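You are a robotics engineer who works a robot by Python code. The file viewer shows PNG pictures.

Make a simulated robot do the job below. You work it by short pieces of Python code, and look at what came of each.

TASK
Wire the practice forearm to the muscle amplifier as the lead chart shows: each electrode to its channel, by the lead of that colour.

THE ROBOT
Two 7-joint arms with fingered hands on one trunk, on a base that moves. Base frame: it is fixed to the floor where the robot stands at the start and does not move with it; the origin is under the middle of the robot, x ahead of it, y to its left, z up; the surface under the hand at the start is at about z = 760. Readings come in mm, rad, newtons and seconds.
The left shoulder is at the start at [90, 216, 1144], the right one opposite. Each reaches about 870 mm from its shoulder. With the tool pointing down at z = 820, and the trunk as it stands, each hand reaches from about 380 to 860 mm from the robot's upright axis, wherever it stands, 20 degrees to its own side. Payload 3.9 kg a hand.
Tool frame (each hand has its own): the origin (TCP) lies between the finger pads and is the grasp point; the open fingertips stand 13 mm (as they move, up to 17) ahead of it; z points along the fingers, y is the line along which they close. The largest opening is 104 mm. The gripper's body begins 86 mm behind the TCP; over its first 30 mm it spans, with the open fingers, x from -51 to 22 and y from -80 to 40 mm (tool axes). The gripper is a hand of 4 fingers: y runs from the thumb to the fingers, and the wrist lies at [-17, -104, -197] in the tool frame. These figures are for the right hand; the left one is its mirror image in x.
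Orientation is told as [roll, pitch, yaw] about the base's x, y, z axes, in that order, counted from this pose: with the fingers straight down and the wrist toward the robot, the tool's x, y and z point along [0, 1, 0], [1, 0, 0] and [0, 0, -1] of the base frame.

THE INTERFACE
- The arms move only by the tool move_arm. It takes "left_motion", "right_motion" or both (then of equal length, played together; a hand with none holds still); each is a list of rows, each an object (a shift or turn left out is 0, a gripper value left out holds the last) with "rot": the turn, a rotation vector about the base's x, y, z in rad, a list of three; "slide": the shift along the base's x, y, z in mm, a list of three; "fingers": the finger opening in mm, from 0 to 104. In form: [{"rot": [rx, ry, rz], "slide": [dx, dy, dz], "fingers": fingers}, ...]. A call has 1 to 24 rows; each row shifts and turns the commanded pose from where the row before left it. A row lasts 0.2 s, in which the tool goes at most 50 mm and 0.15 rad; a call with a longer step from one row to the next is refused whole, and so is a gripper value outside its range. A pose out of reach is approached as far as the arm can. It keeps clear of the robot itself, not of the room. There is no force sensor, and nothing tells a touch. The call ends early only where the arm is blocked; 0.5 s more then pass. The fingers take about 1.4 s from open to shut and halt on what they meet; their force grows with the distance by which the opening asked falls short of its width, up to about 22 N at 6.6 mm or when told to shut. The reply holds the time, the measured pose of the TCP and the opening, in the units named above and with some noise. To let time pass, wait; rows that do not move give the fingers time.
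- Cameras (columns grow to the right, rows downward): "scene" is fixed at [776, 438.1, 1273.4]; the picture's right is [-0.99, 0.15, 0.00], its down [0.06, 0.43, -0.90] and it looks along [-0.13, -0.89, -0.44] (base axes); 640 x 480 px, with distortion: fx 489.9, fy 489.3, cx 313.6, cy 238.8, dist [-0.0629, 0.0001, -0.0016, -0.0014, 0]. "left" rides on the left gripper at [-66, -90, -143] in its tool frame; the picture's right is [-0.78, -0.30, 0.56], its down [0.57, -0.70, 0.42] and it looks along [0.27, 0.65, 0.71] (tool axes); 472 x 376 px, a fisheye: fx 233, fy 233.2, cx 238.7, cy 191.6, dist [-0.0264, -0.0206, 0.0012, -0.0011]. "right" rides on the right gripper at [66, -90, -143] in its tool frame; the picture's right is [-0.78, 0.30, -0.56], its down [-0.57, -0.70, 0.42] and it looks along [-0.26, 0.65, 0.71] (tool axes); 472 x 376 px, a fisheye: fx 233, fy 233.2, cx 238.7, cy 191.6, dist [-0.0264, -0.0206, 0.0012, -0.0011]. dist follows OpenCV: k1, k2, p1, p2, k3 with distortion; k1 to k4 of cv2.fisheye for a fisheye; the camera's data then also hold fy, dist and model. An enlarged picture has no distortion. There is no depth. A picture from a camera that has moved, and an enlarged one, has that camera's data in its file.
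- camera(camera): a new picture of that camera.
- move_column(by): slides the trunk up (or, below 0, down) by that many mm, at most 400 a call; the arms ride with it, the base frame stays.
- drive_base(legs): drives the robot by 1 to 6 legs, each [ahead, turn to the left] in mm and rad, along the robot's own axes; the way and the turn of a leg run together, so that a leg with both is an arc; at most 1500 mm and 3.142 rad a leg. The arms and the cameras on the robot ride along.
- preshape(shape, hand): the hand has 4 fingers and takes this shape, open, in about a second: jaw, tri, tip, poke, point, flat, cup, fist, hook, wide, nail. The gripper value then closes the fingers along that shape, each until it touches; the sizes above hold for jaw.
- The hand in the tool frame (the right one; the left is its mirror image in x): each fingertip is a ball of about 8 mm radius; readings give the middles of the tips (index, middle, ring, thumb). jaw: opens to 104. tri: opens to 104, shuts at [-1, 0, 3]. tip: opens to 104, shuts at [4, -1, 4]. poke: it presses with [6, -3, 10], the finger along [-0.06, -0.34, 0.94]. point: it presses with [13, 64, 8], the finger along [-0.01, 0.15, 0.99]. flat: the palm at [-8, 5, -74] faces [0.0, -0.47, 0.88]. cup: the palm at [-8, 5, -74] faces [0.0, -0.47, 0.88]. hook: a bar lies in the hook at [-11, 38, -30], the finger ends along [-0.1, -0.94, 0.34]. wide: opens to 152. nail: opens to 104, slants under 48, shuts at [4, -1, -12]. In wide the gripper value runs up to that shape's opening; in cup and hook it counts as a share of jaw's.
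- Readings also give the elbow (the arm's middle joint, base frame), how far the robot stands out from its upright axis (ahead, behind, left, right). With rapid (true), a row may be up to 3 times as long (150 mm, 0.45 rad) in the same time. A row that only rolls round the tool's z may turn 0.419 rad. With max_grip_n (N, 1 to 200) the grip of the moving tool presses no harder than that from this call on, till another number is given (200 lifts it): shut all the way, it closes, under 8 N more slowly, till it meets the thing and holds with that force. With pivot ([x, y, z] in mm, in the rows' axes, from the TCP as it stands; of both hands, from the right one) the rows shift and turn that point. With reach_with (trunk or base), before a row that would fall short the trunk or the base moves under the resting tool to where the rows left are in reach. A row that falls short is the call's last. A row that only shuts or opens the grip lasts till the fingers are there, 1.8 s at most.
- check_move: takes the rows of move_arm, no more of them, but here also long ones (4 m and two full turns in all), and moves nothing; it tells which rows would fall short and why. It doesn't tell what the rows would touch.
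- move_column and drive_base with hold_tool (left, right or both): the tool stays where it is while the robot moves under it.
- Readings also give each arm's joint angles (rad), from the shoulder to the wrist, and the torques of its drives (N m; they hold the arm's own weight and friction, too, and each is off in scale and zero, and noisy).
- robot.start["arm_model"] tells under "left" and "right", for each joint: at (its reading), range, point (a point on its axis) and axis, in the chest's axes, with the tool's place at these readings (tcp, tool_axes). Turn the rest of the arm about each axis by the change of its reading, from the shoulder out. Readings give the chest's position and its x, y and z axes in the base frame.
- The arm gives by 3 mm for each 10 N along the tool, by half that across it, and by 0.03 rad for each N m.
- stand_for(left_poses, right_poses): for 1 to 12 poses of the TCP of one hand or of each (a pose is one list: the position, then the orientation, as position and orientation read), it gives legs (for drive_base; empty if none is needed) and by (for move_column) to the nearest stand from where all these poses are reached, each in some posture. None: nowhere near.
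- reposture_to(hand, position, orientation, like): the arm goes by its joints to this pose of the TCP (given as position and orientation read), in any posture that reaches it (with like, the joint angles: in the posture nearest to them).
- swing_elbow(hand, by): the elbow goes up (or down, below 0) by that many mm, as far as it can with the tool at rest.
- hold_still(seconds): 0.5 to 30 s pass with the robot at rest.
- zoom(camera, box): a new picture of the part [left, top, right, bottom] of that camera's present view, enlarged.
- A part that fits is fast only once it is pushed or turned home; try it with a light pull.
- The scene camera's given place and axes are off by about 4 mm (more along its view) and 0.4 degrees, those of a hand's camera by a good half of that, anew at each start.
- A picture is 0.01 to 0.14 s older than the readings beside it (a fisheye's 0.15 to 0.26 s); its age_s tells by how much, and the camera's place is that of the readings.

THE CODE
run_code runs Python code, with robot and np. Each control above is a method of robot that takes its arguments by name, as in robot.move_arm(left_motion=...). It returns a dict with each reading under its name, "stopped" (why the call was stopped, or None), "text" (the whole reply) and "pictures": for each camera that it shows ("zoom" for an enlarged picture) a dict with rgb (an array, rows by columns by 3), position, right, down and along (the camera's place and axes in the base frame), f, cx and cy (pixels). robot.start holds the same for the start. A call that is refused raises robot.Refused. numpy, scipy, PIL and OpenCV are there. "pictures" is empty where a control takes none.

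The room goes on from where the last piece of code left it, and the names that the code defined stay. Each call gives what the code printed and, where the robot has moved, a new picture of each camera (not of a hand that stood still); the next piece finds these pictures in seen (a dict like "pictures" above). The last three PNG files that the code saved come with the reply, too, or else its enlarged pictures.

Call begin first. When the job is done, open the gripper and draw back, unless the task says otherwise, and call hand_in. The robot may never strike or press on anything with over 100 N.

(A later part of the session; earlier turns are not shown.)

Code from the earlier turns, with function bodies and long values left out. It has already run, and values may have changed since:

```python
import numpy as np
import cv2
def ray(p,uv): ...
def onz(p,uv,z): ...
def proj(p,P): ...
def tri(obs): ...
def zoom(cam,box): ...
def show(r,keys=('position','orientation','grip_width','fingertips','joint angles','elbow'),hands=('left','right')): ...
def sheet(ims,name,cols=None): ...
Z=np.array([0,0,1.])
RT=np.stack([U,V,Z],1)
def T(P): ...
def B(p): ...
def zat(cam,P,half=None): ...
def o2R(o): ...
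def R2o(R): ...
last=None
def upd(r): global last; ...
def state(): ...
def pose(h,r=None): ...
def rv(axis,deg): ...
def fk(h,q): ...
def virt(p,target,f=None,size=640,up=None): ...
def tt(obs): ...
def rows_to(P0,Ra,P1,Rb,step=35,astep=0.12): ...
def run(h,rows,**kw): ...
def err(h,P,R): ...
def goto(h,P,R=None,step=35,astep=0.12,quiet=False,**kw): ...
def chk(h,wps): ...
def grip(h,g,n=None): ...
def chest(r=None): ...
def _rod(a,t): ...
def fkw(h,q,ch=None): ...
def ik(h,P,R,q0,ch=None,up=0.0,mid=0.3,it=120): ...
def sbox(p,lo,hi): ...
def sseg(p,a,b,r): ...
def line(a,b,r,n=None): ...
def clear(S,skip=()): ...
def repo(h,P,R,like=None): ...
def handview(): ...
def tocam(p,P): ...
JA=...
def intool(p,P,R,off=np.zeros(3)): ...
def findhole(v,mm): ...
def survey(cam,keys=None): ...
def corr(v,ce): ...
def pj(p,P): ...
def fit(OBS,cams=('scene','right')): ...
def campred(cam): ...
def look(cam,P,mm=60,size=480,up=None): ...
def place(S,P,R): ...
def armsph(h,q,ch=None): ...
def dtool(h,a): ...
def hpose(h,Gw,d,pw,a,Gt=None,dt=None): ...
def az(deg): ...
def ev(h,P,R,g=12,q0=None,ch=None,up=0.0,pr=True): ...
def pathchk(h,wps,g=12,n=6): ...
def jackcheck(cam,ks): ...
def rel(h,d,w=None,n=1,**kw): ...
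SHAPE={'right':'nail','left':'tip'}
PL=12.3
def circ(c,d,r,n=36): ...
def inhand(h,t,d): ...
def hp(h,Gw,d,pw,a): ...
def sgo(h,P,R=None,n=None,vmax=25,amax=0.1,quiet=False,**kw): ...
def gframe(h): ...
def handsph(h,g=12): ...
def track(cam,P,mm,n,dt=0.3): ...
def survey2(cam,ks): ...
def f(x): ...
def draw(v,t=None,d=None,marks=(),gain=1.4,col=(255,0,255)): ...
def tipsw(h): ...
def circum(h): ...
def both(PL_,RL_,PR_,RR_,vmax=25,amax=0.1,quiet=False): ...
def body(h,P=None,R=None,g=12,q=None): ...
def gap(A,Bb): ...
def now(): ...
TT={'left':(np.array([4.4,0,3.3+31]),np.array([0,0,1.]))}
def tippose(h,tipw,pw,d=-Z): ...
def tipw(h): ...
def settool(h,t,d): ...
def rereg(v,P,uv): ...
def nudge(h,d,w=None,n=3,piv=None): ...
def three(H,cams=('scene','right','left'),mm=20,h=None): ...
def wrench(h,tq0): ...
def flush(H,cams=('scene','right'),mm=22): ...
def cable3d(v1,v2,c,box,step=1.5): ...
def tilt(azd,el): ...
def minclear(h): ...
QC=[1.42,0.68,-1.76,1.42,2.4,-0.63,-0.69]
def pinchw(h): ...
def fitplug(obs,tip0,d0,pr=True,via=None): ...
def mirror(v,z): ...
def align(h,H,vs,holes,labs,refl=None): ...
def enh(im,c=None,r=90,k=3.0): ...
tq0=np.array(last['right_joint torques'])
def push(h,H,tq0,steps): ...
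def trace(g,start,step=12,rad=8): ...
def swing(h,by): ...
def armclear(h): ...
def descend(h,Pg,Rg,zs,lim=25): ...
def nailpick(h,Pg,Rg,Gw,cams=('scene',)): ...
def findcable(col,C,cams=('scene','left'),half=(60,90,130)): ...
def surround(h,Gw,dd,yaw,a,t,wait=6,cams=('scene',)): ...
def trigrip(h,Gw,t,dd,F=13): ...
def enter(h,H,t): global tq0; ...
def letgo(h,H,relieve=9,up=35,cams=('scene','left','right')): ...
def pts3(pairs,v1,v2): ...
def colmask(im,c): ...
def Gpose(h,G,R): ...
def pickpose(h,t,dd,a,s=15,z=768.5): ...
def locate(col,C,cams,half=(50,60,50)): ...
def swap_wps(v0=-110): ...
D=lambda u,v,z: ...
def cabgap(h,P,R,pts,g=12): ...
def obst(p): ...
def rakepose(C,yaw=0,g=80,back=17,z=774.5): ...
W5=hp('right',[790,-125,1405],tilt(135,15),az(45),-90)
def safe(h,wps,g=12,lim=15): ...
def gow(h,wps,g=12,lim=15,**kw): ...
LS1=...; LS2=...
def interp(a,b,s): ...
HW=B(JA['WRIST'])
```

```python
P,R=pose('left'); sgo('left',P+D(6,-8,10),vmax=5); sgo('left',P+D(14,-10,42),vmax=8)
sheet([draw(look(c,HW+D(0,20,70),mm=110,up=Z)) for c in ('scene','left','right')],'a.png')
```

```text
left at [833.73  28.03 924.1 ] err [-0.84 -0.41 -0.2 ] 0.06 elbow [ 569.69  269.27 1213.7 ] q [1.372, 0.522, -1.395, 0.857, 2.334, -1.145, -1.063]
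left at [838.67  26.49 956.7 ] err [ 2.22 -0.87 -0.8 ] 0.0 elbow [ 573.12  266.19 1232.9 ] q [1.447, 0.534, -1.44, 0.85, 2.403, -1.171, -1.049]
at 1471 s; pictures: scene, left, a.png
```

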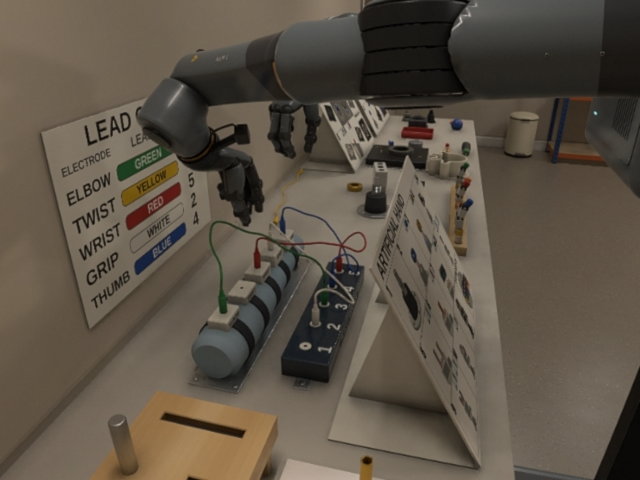

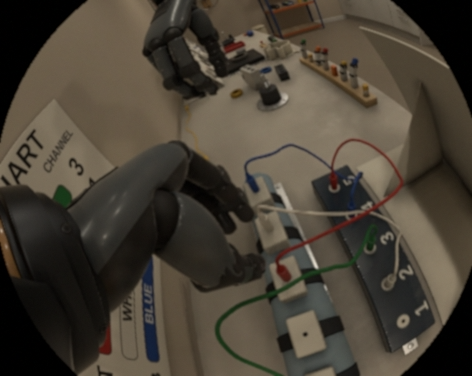

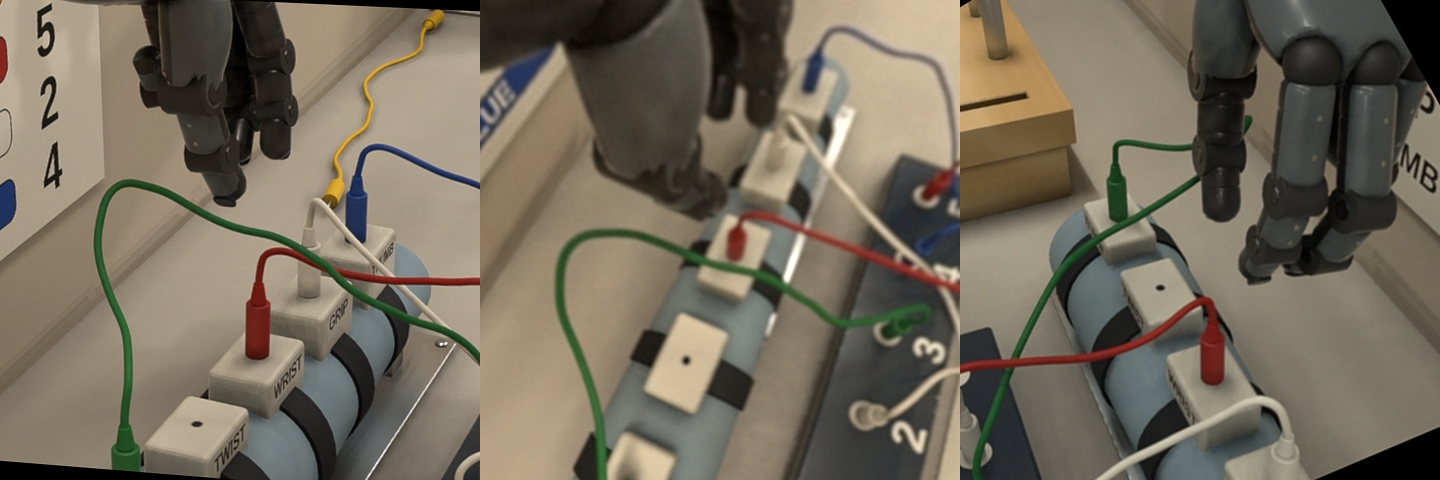

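```python
P,R=pose('left'); Lv=hp('left',[800,150,1090],-Z,az(-55),5)
gow('left',[(P+D(0,0,70),R),Lv],28,vmax=18)
g=[look(c,B([800,95,900]),mm=130,up=Z) for c in ('scene','left','right')]
box=[(690,900),(0,200),(800,1000)]
A=cable3d(g[0],g[1],'green',box,2); Bq=cable3d(g[0],g[2],'green',box,2); Cq=cable3d(g[1],g[2],'green',box,2)
sa=set(map(tuple,A)); GC=np.array([p for p in Bq if tuple(p) in sa]); print(len(A),len(Bq),len(Cq),len(GC))
sheet([draw(v,None,None,[B(p) for p in GC[::6]]) for v in g],'a.png')
for u in range(720,880,15):
    m=GC[(abs(GC[:,0]-u)<3)&(GC[:,1]<100)]
    if len(m): print(np.round(np.median(m,0)),end=' ')
print()
for v in range(95,180,10):
    m=GC[(abs(GC[:,1]-v)<3)]
    if len(m): print(np.round(np.median(m,0)),end=' ')
```

```text
path: hand (85.7, 'wall') arm (112.3, 'wall') ik 0.0 q [ 1.43  1.29 -1.27  1.8   1.94 -0.93 -0.19]
left at [ 840.5    25.55 1025.  ] err [-1.83  0.94  1.7 ] 0.0 elbow [ 572.35  281.59 1265.9 ] q [1.527, 0.616, -1.393, 0.944, 2.391, -1.225, -0.944]
left at [ 798.26  152.71 1095.3 ] err [ 0.17 -1.98 -1.41] 0.39 elbow [ 464.04  426.53 1357.6 ] q [1.772, 1.299, -1.686, 1.784, 2.18, -0.782, -0.305]
6802 4688 4321 2644
[720.  32. 882.] [736.  46. 898.] [750.  60. 908.] [766.  70. 920.] [780.  70. 930.] [795.  72. 940.] [810.  71. 941.] [826.  74. 944.] [840.  76. 950.] [856.  82. 958.] [870.  94. 960.] 
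[870.  94. 960.] [872. 106. 950.] [870. 114. 942.] [860. 124. 932.] [850. 136. 926.] [840. 146. 922.] [834. 156. 920.] [829. 165. 916.] [826. 176. 876.]
at 1476 s; pictures: scene, left, a.png
```

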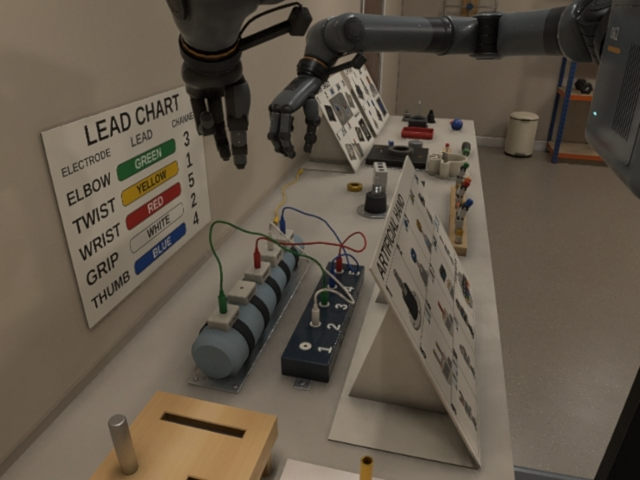

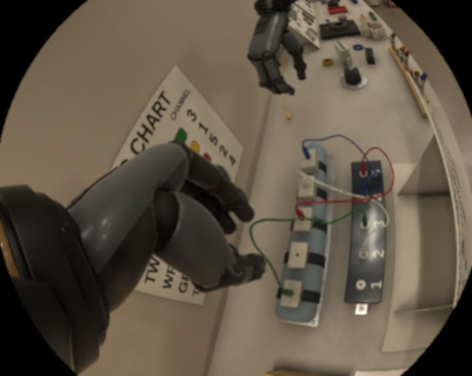

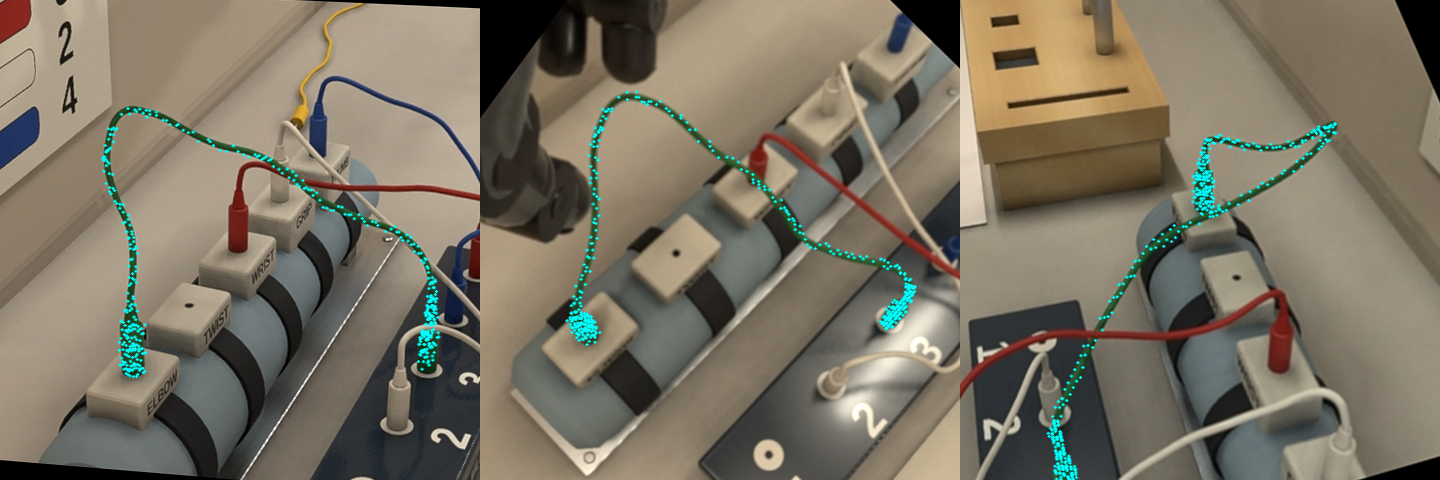

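```python
GP=np.array([(710,26,835),(711,28,866),(720,32,882),(736,46,898),(750,60,908),(766,70,920),(780,70,930),(795,72,940),(810,71,941),(826,74,944),(840,76,950),(856,82,958),(870,94,960),(872,106,950),(870,114,942),(860,124,932),(850,136,926),(840,146,922),(834,156,920),(829,165,916),(826,174,905),(826,176,895)],float)
GD=np.concatenate([np.linspace(a,b,5)[:-1] for a,b in zip(GP[:-1],GP[1:])])
TT.update({'right':(np.array([-5.5,-1,35.]),np.array([-0.2,-0.04,0.979])),'left':(np.array([6.5,-2,35.]),np.array([0.21,-0.08,0.974]))})
def overlap(h,P,R,g=12):
    S=np.array(place(handsph(h,g)[0],P,R)); W=np.array([B(p) for p in GP]); d=(np.linalg.norm(S[:,None,:3]-W[None],axis=2)-S[:,3:4]).min(0); return np.round(d).astype(int).tolist()
H1=B(JA[1]); HT=B(JA['TWIST'])
for h,H_,ys in (('right',H1,(85,100)),('left',H1,(-70,-85)),('left',HT,(-60,-75,-90,-105)),('right',HT,(45,70,90))):
    for y in ys:
        w=tippose(h,H_-Z*14,az(y)); print(h,T(H_)[:2].round(),y,overlap(h,*w)); ev(h,*w,q0=QC,up=0.12)
```

```text
right [708. 144.] 85 [72, 63, 45, 20, 3, -6, -1, 10, 20, 33, 44, 58, 75, 83, 87, 82, 72, 63, 58, 53, 50, 50]
q [ 1.49  0.26 -1.84  1.14  2.53 -0.55 -0.88] e 0.0 hand [(13.1, 'amp'), (22.4, 'arm'), (32.4, 'elec')] arm [(64.5, 'poster'), (147.2, 'elec')]
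right [708. 144.] 100 [76, 68, 59, 33, 12, -5, -7, -8, -1, 10, 19, 33, 48, 57, 61, 62, 62, 57, 54, 52, 51, 52]
q [ 1.42  0.14 -1.73  0.87  2.51 -0.87 -1.15] e 0.0 hand [(13.1, 'amp'), (29.0, 'arm'), (39.1, 'elec')] arm [(71.8, 'poster'), (139.1, 'elec')]
left [708. 144.] -70 [83, 80, 78, 68, 59, 59, 68, 77, 84, 92, 102, 113, 119, 112, 105, 90, 76, 65, 59, 54, 51, 52]
q [ 1.33  1.05 -1.84  1.6   2.61 -0.53 -1.17] e 0.0 hand [(14.1, 'amp'), (19.8, 'arm'), (29.9, 'poster')] arm [(54.1, 'poster'), (118.9, 'wood')]
left [708. 144.] -85 [82, 79, 77, 66, 54, 52, 58, 66, 74, 83, 94, 107, 115, 109, 102, 88, 75, 63, 56, 50, 48, 50]
q [ 1.35  0.94 -1.83  1.43  2.67 -0.77 -1.39] e 0.0 hand [(14.1, 'amp'), (23.2, 'arm'), (32.8, 'elec')] arm [(74.0, 'poster'), (124.0, 'wood')]
left [826. 105.] -60 [137, 126, 114, 94, 77, 62, 49, 36, 22, 8, -1, 3, -3, 1, 2, 12, 10, 9, 7, 12, 23, 31]
q [ 1.45  0.84 -1.79  1.26  2.63 -0.61 -0.93] e 0.0 hand [(17.0, 'elec'), (29.9, 'arm'), (115.5, 'amp')] arm [(131.5, 'poster'), (168.5, 'wall')]
left [826. 105.] -75 [132, 121, 109, 88, 71, 55, 43, 29, 16, 1, -3, -1, -5, -2, 7, 13, 9, -1, 0, 8, 21, 29]
q [ 1.4   0.71 -1.69  1.    2.64 -0.92 -1.18] e 0.0 hand [(15.0, 'elec'), (28.4, 'arm'), (117.1, 'table')] arm [(129.0, 'poster'), (130.2, 'wall')]
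left [826. 105.] -90 [127, 116, 104, 83, 66, 48, 36, 23, 9, -4, 0, -8, -6, 1, 12, 12, -1, -9, -1, 10, 23, 31]
q [ 1.33  0.53 -1.52  0.67  2.5  -1.26 -1.38] e 0.0 hand [(13.4, 'elec'), (26.7, 'arm'), (88.4, 'wall')] arm [(96.7, 'wall'), (108.4, 'poster')]
left [826. 105.] -105 [124, 112, 100, 79, 60, 41, 29, 16, 4, -4, -3, -9, -5, 7, 13, 2, -11, -6, 6, 17, 30, 36]
q [ 1.19  0.28 -0.65  0.43  1.59 -1.67 -1.52] e 17.3 hand [(13.1, 'elec'), (25.3, 'arm'), (59.5, 'wall')] arm [(68.3, 'poster'), (84.2, 'wall')]
right [826. 105.] 45 [121, 108, 92, 67, 47, 27, 13, 1, -11, -5, 6, -4, -7, -5, -2, 2, 0, 10, 20, 30, 41, 43]
q [ 1.74  0.33 -2.14  1.28  2.22 -0.13  0.19] e 0.0 hand [(17.0, 'elec'), (30.0, 'arm'), (102.7, 'poster')] arm [(91.6, 'poster'), (169.0, 'elec')]
right [826. 105.] 70 [128, 115, 103, 79, 61, 42, 28, 15, 1, -12, -6, 2, -5, -2, 2, -8, 3, 3, 12, 21, 32, 36]
q [ 1.5   0.28 -1.71  0.84  2.48 -0.71 -0.75] e 0.0 hand [(15.1, 'elec'), (28.2, 'arm'), (116.1, 'table')] arm [(122.8, 'poster'), (163.1, 'wall')]
right [826. 105.] 90 [135, 123, 111, 90, 73, 55, 40, 27, 12, -2, -13, -2, 2, 2, 6, 4, -9, 3, 12, 20, 30, 35]
q [ 1.35 -0.08 -0.75  0.22  1.62 -1.28 -1.18] e 23.7 hand [(12.5, 'elec'), (25.8, 'arm'), (89.8, 'wall')] arm [(76.5, 'poster'), (129.5, 'wall')]
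at 1476 s; pictures: none, as the robot has not moved
```

```python
def plan(h,P,R,g=12,zr=(900,975),c=(835,110),sc=2.6):
    im=np.full((480,480,3),255,np.uint8); S=np.array(place(handsph(h,g)[0],P,R)); Q=S[:,:3]@RT
    f=lambda p:(int(240-(p[1]-c[1])*sc),int(240-(p[0]-c[0])*sc))
    for q,r in sorted(zip(Q.tolist(),S[:,3]),key=lambda a:-a[0][2]):
        if zr[0]-10<q[2]<zr[1]+15:
            k=int(np.clip((q[2]-890)*2.2,0,220)); cv2.circle(im,f(q),int(r*sc),(k,k,k),-1); cv2.circle(im,f(q),int(r*sc),(120,120,255),1)
    for a,b in zip(GP[:-1],GP[1:]): cv2.line(im,f(a),f(b),(0,170,0),5)
    for a in GP[5::2]: cv2.putText(im,str(int(a[2])),f(a),0,0.45,(220,0,0),1)
    cv2.circle(im,f(T(HT)),15,(255,200,0),-1); return im
ims=[plan('left',*tippose('left',HT-Z*14,az(y))) for y in (-45,-65,-90)]+[plan('right',*tippose('right',HT-Z*14,az(y))) for y in (20,45,70)]
sheet(ims,'a.png',3)
```

```text
at 1476 s; pictures: a.png
```

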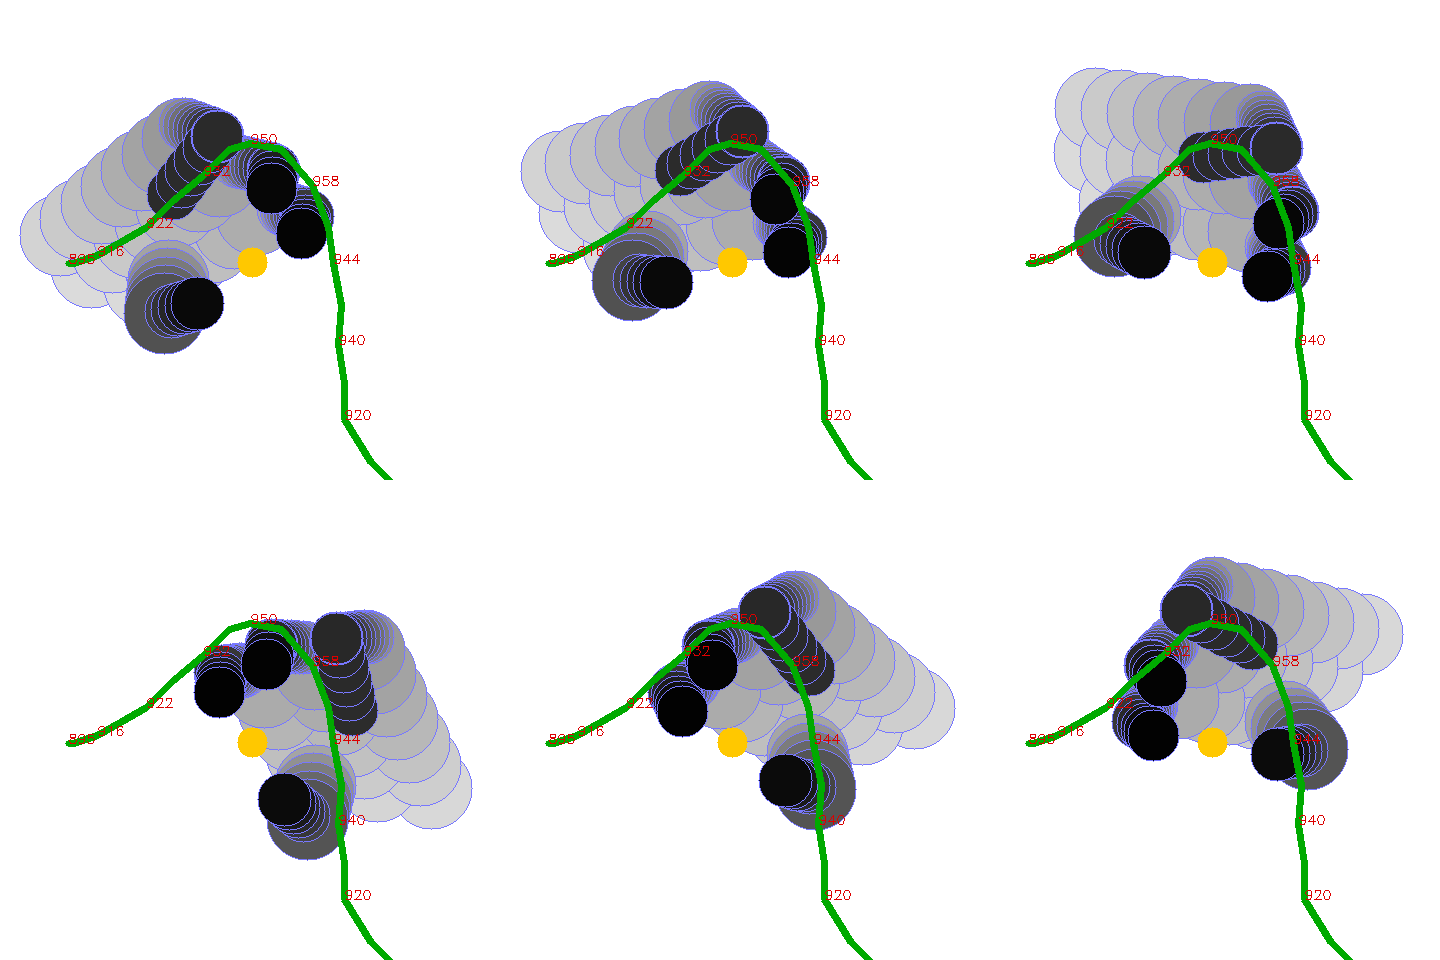

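```python
P,R=pose('right'); gow('right',[hp('right',[890,-310,960],-Z,az(15),0)],28)
upd(robot.preshape(shape='nail',hand='right')); SHAPE['right']='nail'; grip('right',23,200)
Gw,Pg,Rg=pickpose('right',B([931,-326,765.3]),az(97),-90)
ev('right',Pg,Rg,23); gow('right',[(Pg+D(0,-18,60),Rg)],23)
vs=[look(c,B([935,-348,765]),mm=40,up=Z) for c in ('right','left','scene')]
sheet([draw(v) for v in vs],'a.png')
```

```text
path: hand (87.1, 'wall') arm (196.7, 'poster') ik 0.0 q [ 0.93  1.2  -1.04  1.56  1.21 -0.8   0.39]
right at [ 887.63 -308.71  963.2 ] err [ 0.61 -0.52  0.6 ] 0.41 elbow [ 455.07 -448.96 1199.8 ] q [0.923, 1.187, -1.028, 1.557, 1.201, -0.812, 0.391]
right grip 24.2 [[8.3, 18.9, -11.6], [-10.7, -2.7, -45.5], [-29.2, -7.3, -53.2], [-0.5, -20.9, -13.1]]
q [ 0.85  0.62 -1.15  0.68  0.87 -0.46  0.69] e 0.0 hand [(-1.4, 'table'), (34.0, 'wall'), (122.9, 'arm')] arm [(114.8, 'table'), (131.5, 'arm')]
path: hand (34.0, 'wall') arm (166.1, 'knob') ik 0.0 q [ 0.85  0.82 -1.11  0.95  0.87 -0.58  0.74]
right at [ 937.06 -375.77  815.3 ] err [-1.81  0.26  0.06] 0.31 elbow [ 487.31 -381.   1120.7 ] q [0.85, 0.826, -1.117, 0.963, 0.855, -0.586, 0.756]
at 1485 s; pictures: scene, right, a.png
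```

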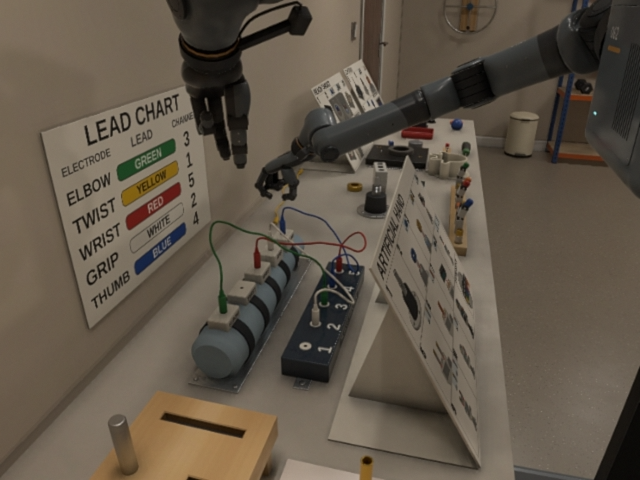

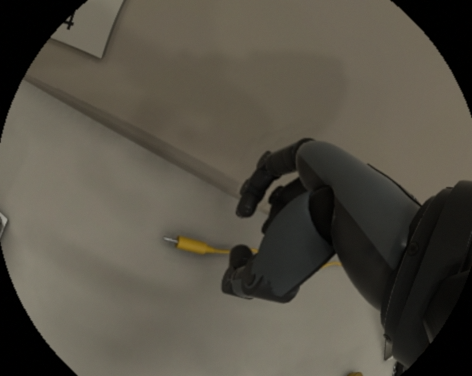

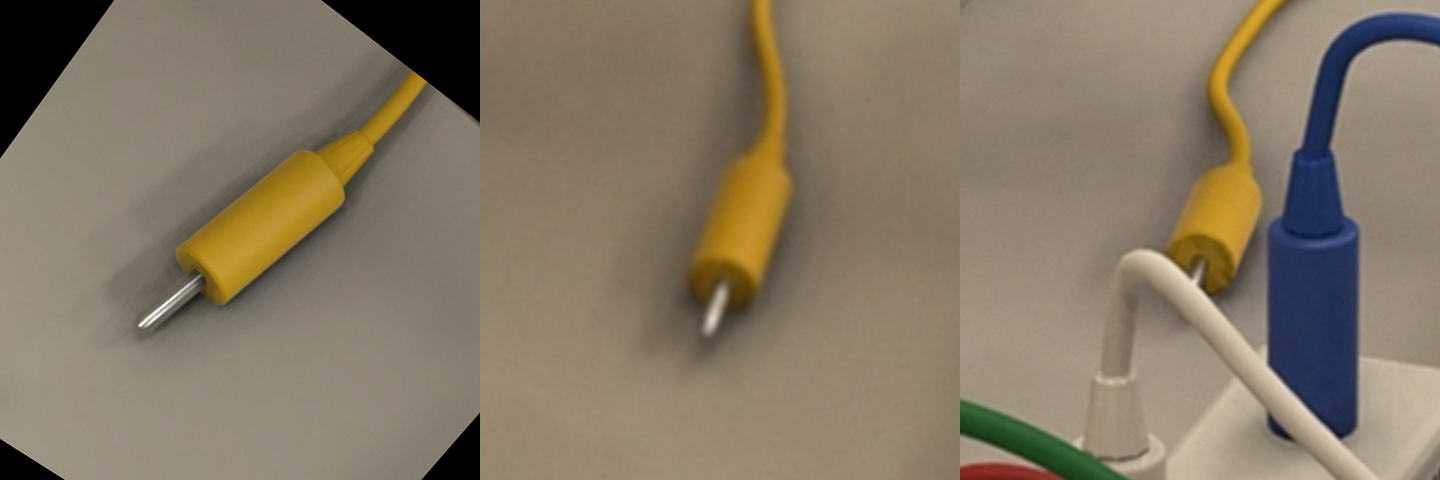

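```python
t,dd=fitplug([(vs[0],{'tip':(146,324),'face':(200,277),'rear':(323,174),'relief':(366,139)}),(vs[1],{'tip':(230,329),'face':(243,283),'rear':(279,183)}),(vs[2],{'face':(241,263)})],B([931,-326,765.3]),az(97))
t1=onz(vs[0],(146,324),765.5); t2=onz(vs[0],(323,174),765.5); print(T(t1),T(t2),np.linalg.norm(t1-t2))
dd=(t1-t2)/np.linalg.norm(t1-t2); t=(t1+np.r_[t[:2],765.5])/2
Gw,Pg,Rg=pickpose('right',t,dd,-90); print(safe('right',[(Pg+Z*35,Rg),(Pg,Rg)],23,lim=-3))
descend('right',Pg,Rg,[35,12])
vs=[look(c,Gw,mm=40,up=Z) for c in ('right','left','scene')]
sheet([draw(v,t,dd,tipsw('right')+[np.r_[p[:2],768.5] for p in tipsw('right')]) for v in vs],'a.png')
```

```text
fit res [ 0.8  1.1  0.8  0.6 -0.   0.7 -0.2  0.6 -1.3 -0.5 -0.5 -0.7 -0.6 -0.9 -0.   0.2] tip [ 929.28 -327.2   764.43] dir [-0.19  0.98 -0.03] 
[ 930.26 -326.92  765.5 ] [ 937.7  -366.62  765.5 ] 40.391447208962866
path: hand (-1.4, 'table') arm (119.9, 'table') ik 0.0 q [ 0.86  0.63 -1.15  0.67  0.98 -0.44  0.54]
True
35 (150.8, 'table') [ 492.86 -369.05 1109.  ]
12 (128.9, 'table') [ 500.   -349.51 1100.9 ]
at 1487 s; pictures: scene, right, a.png
```

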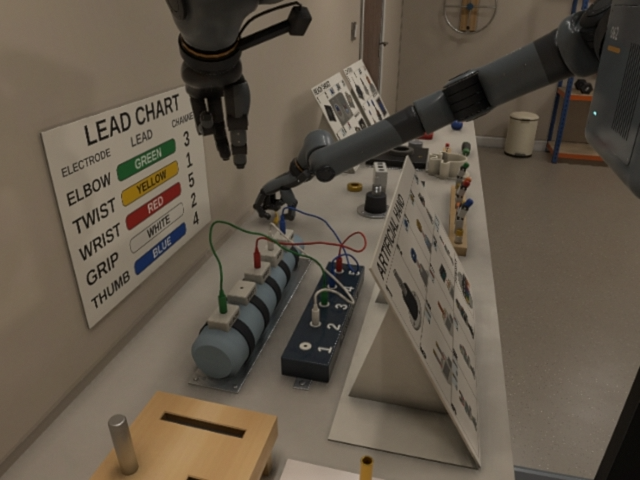

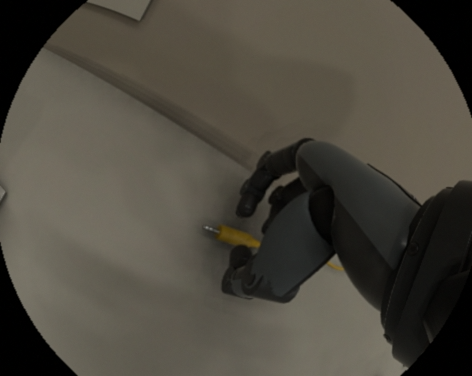

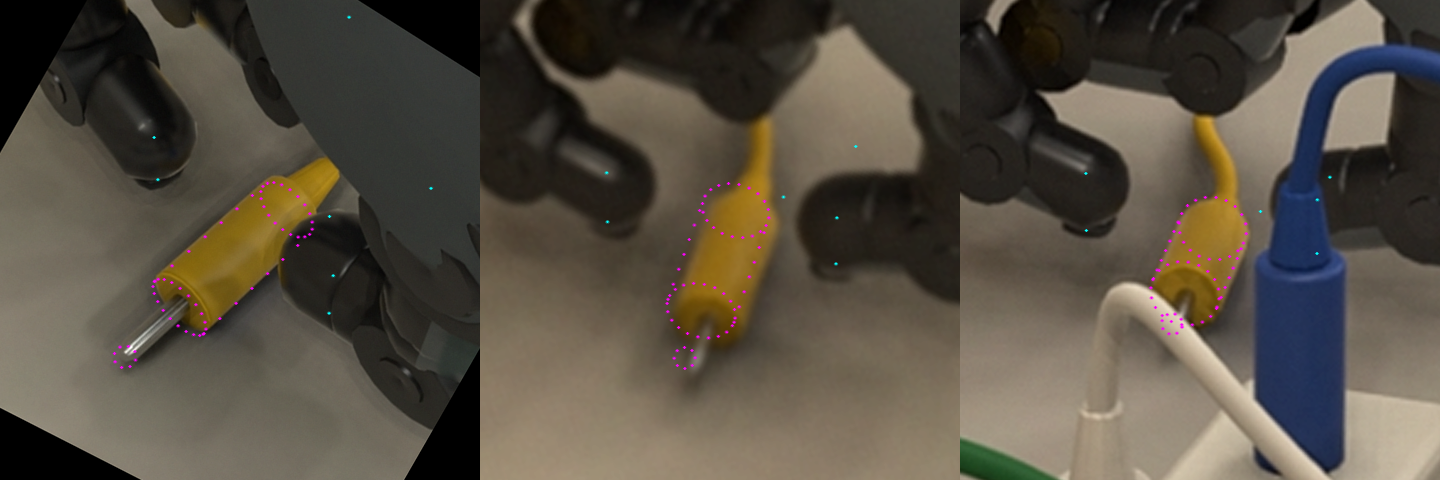

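```python
nailpick('right',Pg,Rg,Gw,cams=('left',))
```

```text
down [-0.35 -0.45  0.74]
right grip 6.5 [[8.4, 7.8, -11.8], [-11.1, -3.2, -49.9], [-30.1, -7.8, -59.0], [0.2, -14.0, -13.0]]
6.2 [[8.4, 7.8, -11.8], [-11.0, -3.2, -54.8], [-30.1, -6.3, -61.8], [0.2, -14.0, -13.0]]
right grip 5.9 [[8.4, 7.8, -11.8], [-10.3, -2.4, -57.2], [-29.5, -4.3, -64.2], [-0.1, -14.3, -13.7]]
at 1492 s; pictures: scene, right, a.png
```

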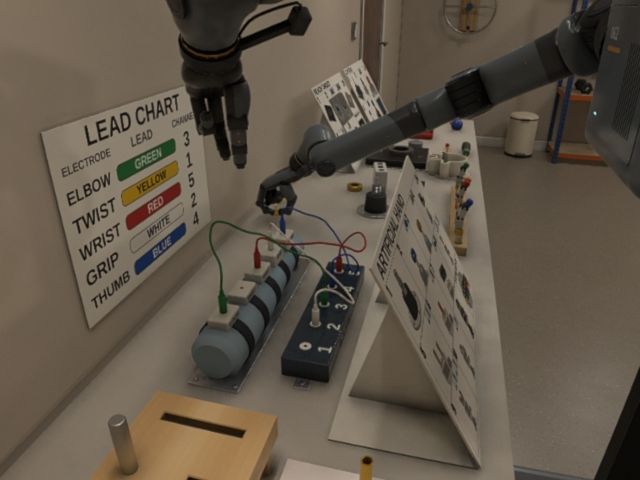

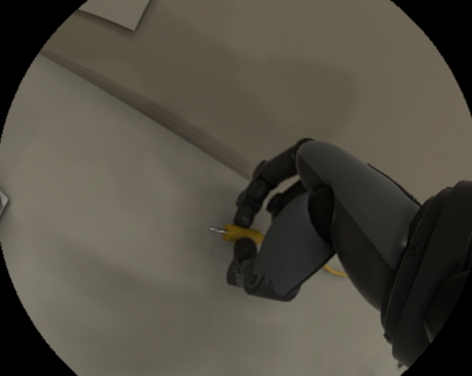

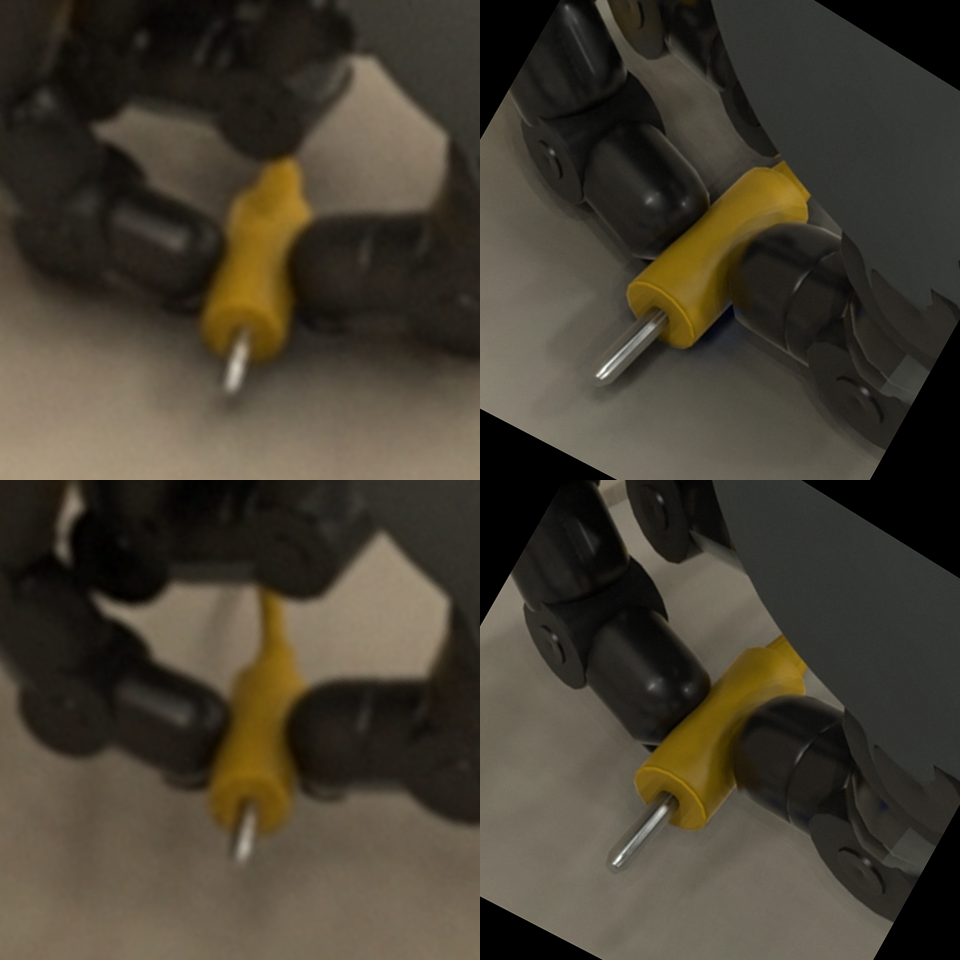

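```python
P,R=pose('right'); gow('right',[(P+D(-25,20,90),R)],vmax=10)
upd(robot.move_column(by=42)); print(last['chest position'])
Y2=hp('right',[885,-310,1130],az(108),az(18),-90); Y3=hp('right',[860,-290,1290],tilt(115,5),az(25),-90); Y4=hp('right',[820,-230,1400],tilt(125,12),az(35),-90)
print([round(gap(body('left'),body('right',*w))) for w in (Y2,Y3,Y4,W5)])
ims=[]
if gow('right',[Y2,Y3],vmax=14):
    ims+=[draw(look('scene',B([880,-330,1000]),mm=220,up=Z))]
    if gow('right',[Y4,W5],vmax=10):
        grip('left',30,200); gow('left',[LS1,LS2],30); upd(robot.hold_still(seconds=28)); now()
        C=locate('yellow',B([822,-160,1015]),('scene','left')); print(T(C))
        vs=[look(c,C,mm=45,up=Z) for c in ('scene','left')]; ims=[draw(v) for v in vs]+ims
sheet(ims,'a.png')
```

```text
path: hand (36.7, 'table') arm (152.6, 'table') ik 0.0 q [ 0.8   0.99 -1.05  1.33  0.79 -0.73  0.84]
right at [ 912.46 -337.55  869.7 ] err [-1.61 -1.6  -1.3 ] 0.0 elbow [ 466.72 -424.81 1148.5 ] q [0.819, 0.998, -1.072, 1.328, 0.801, -0.728, 0.846]
[180.6, -78.2, 1276.4]
[316, 314, 313, 276]
path: hand (66.1, 'wall') arm (185.3, 'poster') ik 0.0 q [ 1.28  1.32 -0.8   1.61  1.5  -1.31  0.47]
right at [ 887.11 -313.97 1118.  ] err [-0.36 -0.2  -1.14] 0.45 elbow [ 447.54 -458.17 1275.2 ] q [1.005, 1.278, -0.904, 1.686, 1.136, -1.047, 0.674]
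right at [ 860.32 -294.08 1276.6 ] err [ 1.44  1.21 -0.09] 0.51 elbow [ 455.72 -449.44 1329.8 ] q [1.265, 1.311, -0.768, 1.6, 1.492, -1.33, 0.456]
path: hand (121.2, 'wall') arm (251.9, 'wall') ik 0.0 q [ 1.63  1.15 -0.82  1.55  1.84 -1.49  0.47]
right at [ 823.11 -230.69 1385.7 ] err [-1.85 -0.45  0.51] 0.26 elbow [ 479.63 -420.12 1367.6 ] q [1.484, 1.203, -0.674, 1.475, 1.676, -1.567, 0.415]
right at [ 789.98 -125.2  1391.3 ] err [ 0.95 -0.2  -0.16] 0.33 elbow [ 509.03 -393.83 1368.8 ] q [1.546, 1.082, -0.682, 1.553, 1.754, -1.571, 0.497]
left grip 28.4 [[-9.3, 21.5, 3.4], [11.2, 23.0, 3.7], [29.8, -7.1, -53.9], [0.5, -22.5, 3.2]]
path: hand (84.4, 'wall') arm (173.0, 'wall') ik 0.0 q [ 1.52  0.53 -1.43  1.16  1.92 -0.78 -0.  ]
left at [ 828.3    81.04 1105.5 ] err [ 0.41 -0.11 -1.55] 0.29 elbow [ 518.66  371.25 1377.4 ] q [1.719, 1.035, -1.669, 1.569, 2.225, -0.754, -0.271]
left at [ 869.45  -75.89 1047.9 ] err [-0.54  1.92  1.08] 0.38 elbow [ 576.83  243.89 1326.  ] q [1.639, 0.506, -1.628, 1.1, 2.185, -0.696, -0.119]
left hand [(83.7, 'wall'), (187.9, 'elec')] arm [(168.3, 'wall'), (240.9, 'poster')]
right hand [(170.6, 'wall'), (405.9, 'poster')] arm [(292.1, 'wall'), (340.1, 'poster')]
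between 132
[ 834. -184. 1001.]
at 1549 s; pictures: scene, right, left, a.png
```

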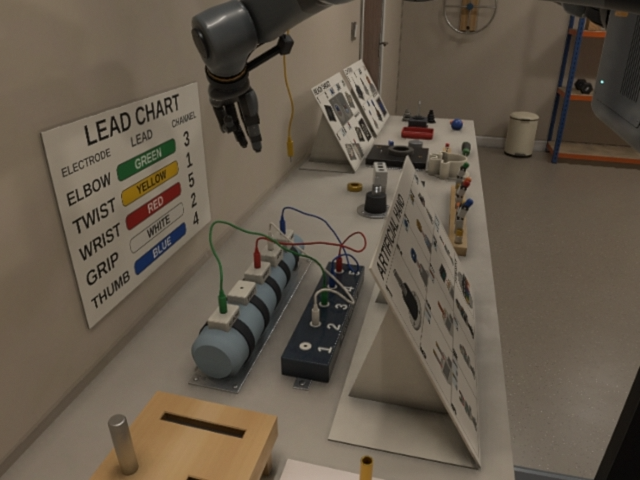

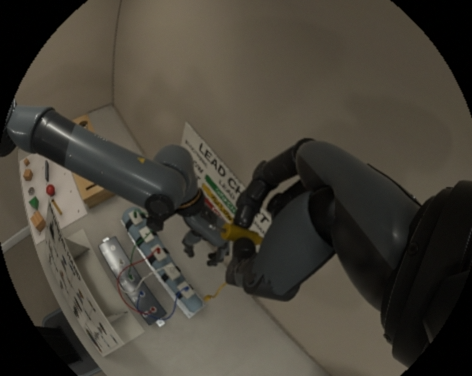

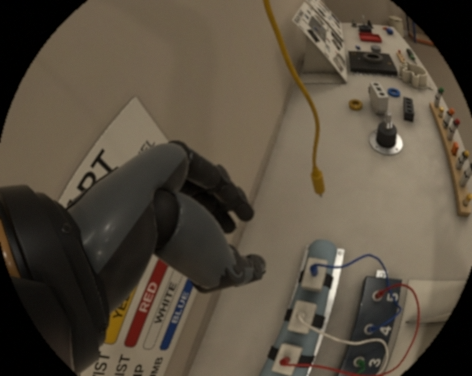

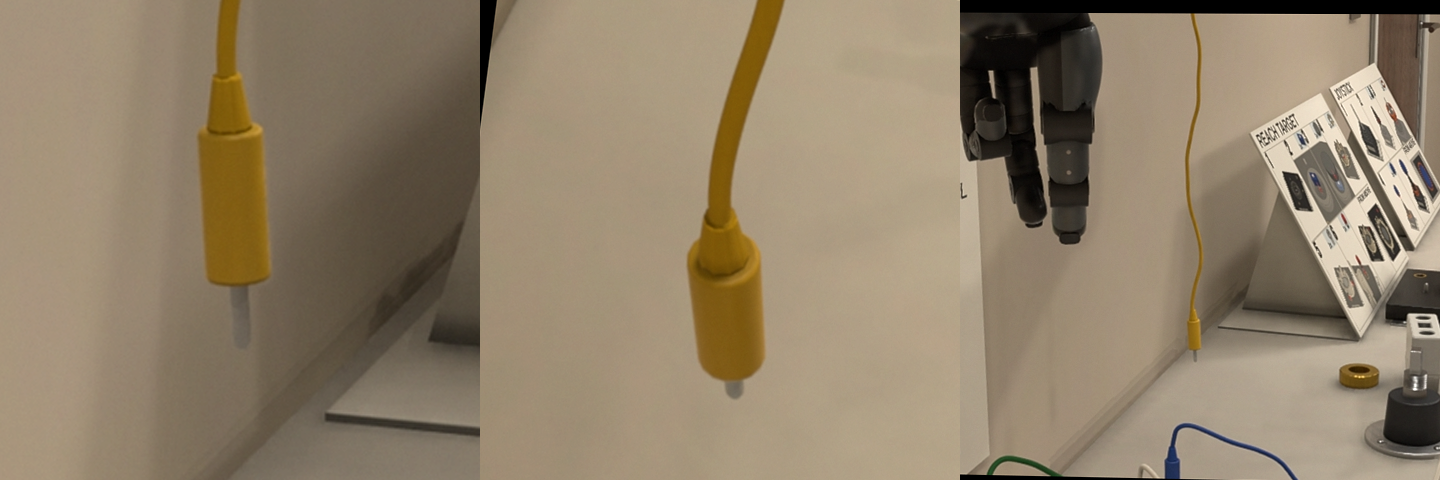

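```python
t,dd=fitplug([(vs[0],{'tip':(241,341),'face':(239,277),'rear':(231,131),'relief':(227,77)}),(vs[1],{'tip':(254,390),'face':(251,354),'rear':(243,255),'relief':(240,218)})],C-Z*25,-Z)
Gw=t-dd*(PL+19); Pq,Rq=hpose('left',Gw,dd,az(-50),14); xi=Rq@gframe('left')[3]
print(gap(body('left',Pq,Rq),body('right')),safe('left',[(Pq-xi*40,Rq),(Pq,Rq)],30))
vs=surround('left',Gw-xi*2.4,dd,-50,14,t,wait=8); P,R=pose('left'); print('plug in tool',R.T@(Gw-P))
```

```text
fit res [ 0.5 -0.2  0.2 -0.2  0.2  0.2  0.4  0.2 -0.4  0.2 -0.3 -0.2 -0.2  0.2 -0.2 -0.1] tip [ 825.12 -159.37  989.49] dir [-0.05 -0.01 -1.  ] 
path: hand (85.7, 'wall') arm (169.1, 'wall') ik 0.0 q [ 1.52  0.36 -1.46  1.14  1.79 -0.72  0.2 ]
132.92026294553628 True
path: hand (85.2, 'wall') arm (168.6, 'wall') ik 0.0 q [ 1.51  0.36 -1.46  1.13  1.8  -0.73  0.19]
left at [ 858.31 -128.76 1036.  ] err [-0.36 -1.98  0.09] 0.16 elbow [ 573.23  196.74 1317.4 ] q [1.667, 0.347, -1.651, 0.976, 2.208, -0.703, -0.061]
left at [ 826.97 -156.33 1025.5 ] err [ 0.52 -0.33 -1.41] 0.35 elbow [ 572.83  193.18 1325.6 ] q [1.71, 0.342, -1.728, 1.114, 2.161, -0.599, 0.089]
left hand [(123.3, 'wall'), (160.9, 'elec')] arm [(211.9, 'wall'), (212.8, 'poster')]
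right hand [(170.6, 'wall'), (405.9, 'poster')] arm [(291.3, 'wall'), (335.6, 'poster')]
between 131
plug in tool [-0.83  1.88  4.92]
at 1560 s; pictures: scene, left, a.png
```

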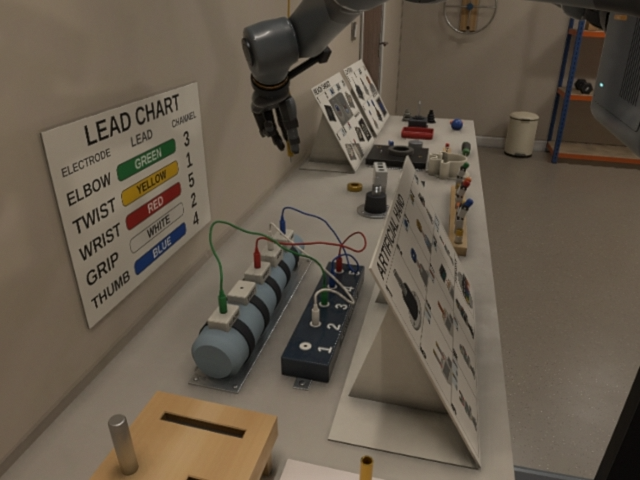

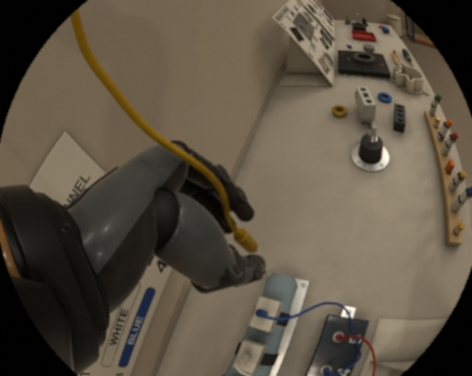

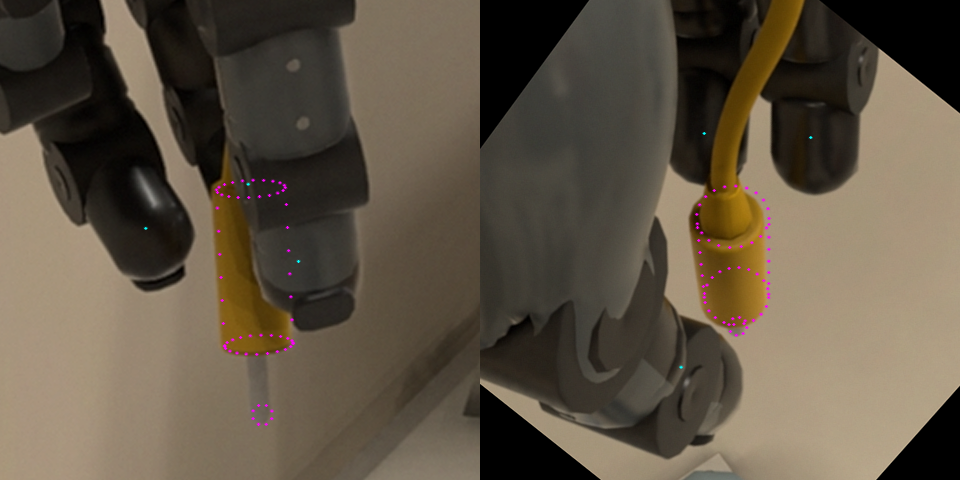

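```python
nudge('left',-xi*1.9); upd(robot.hold_still(seconds=5))
vs=[look(c,Gw,mm=40,up=Z) for c in ('scene','left')]
sheet([draw(v,t,dd,tipsw('left')) for v in vs],'a.png')
```

```text
moved [ 1.22  0.21 -0.2 ] asked [ 1.39  1.18 -0.54]
at 1566 s; pictures: scene, a.png
```

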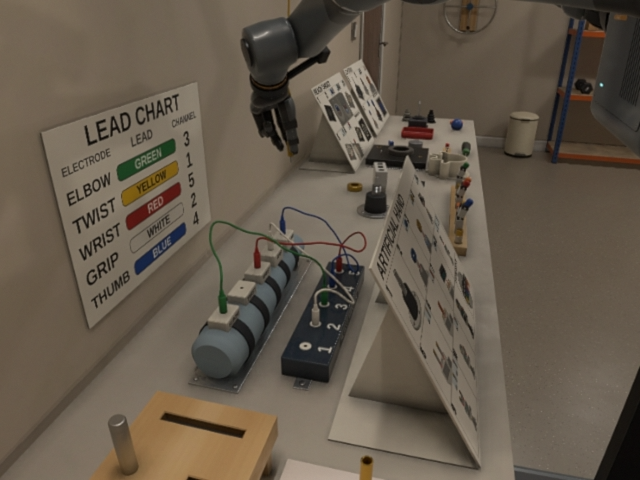

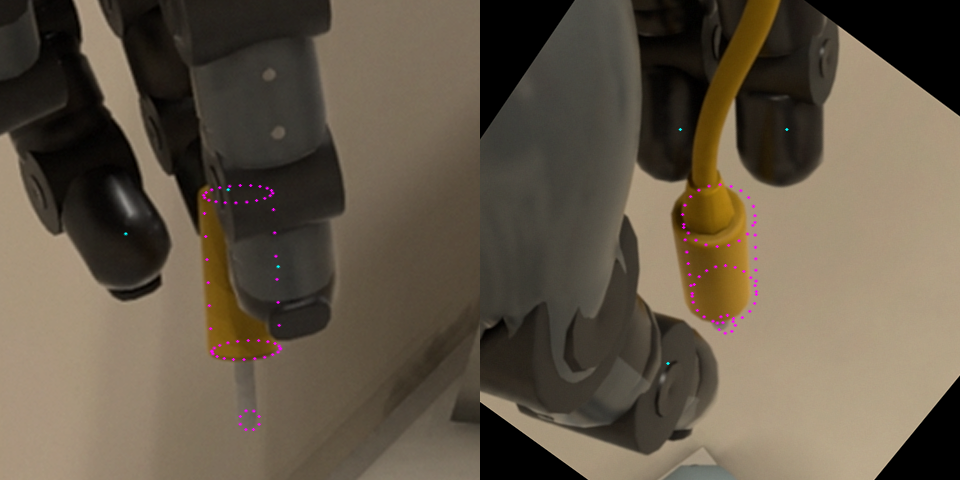

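```python
ims=trigrip('left',Gw,t,dd); sheet(ims,'a.png',2)
```

```text
left grip 3.8 [[-6.5, 6.8, 5.4], [11.2, 6.3, 3.0], [29.5, -6.5, -56.9], [1.5, -13.1, 2.5]]
left grip 2.1 [[-6.7, 8.2, 4.6], [11.2, 6.3, 3.0], [30.0, -5.0, -63.2], [0.0, -12.5, 3.0]]
[[-6.7, 7.4, 4.6], [11.2, 6.3, 3.0], [30.0, -4.2, -64.0], [0.1, -12.5, 1.6]] (array([ 1.78, -0.81]), np.float64(11.80554219584801), array([136.,  37., -98.]))
at 1572 s; pictures: scene, left, a.png
```

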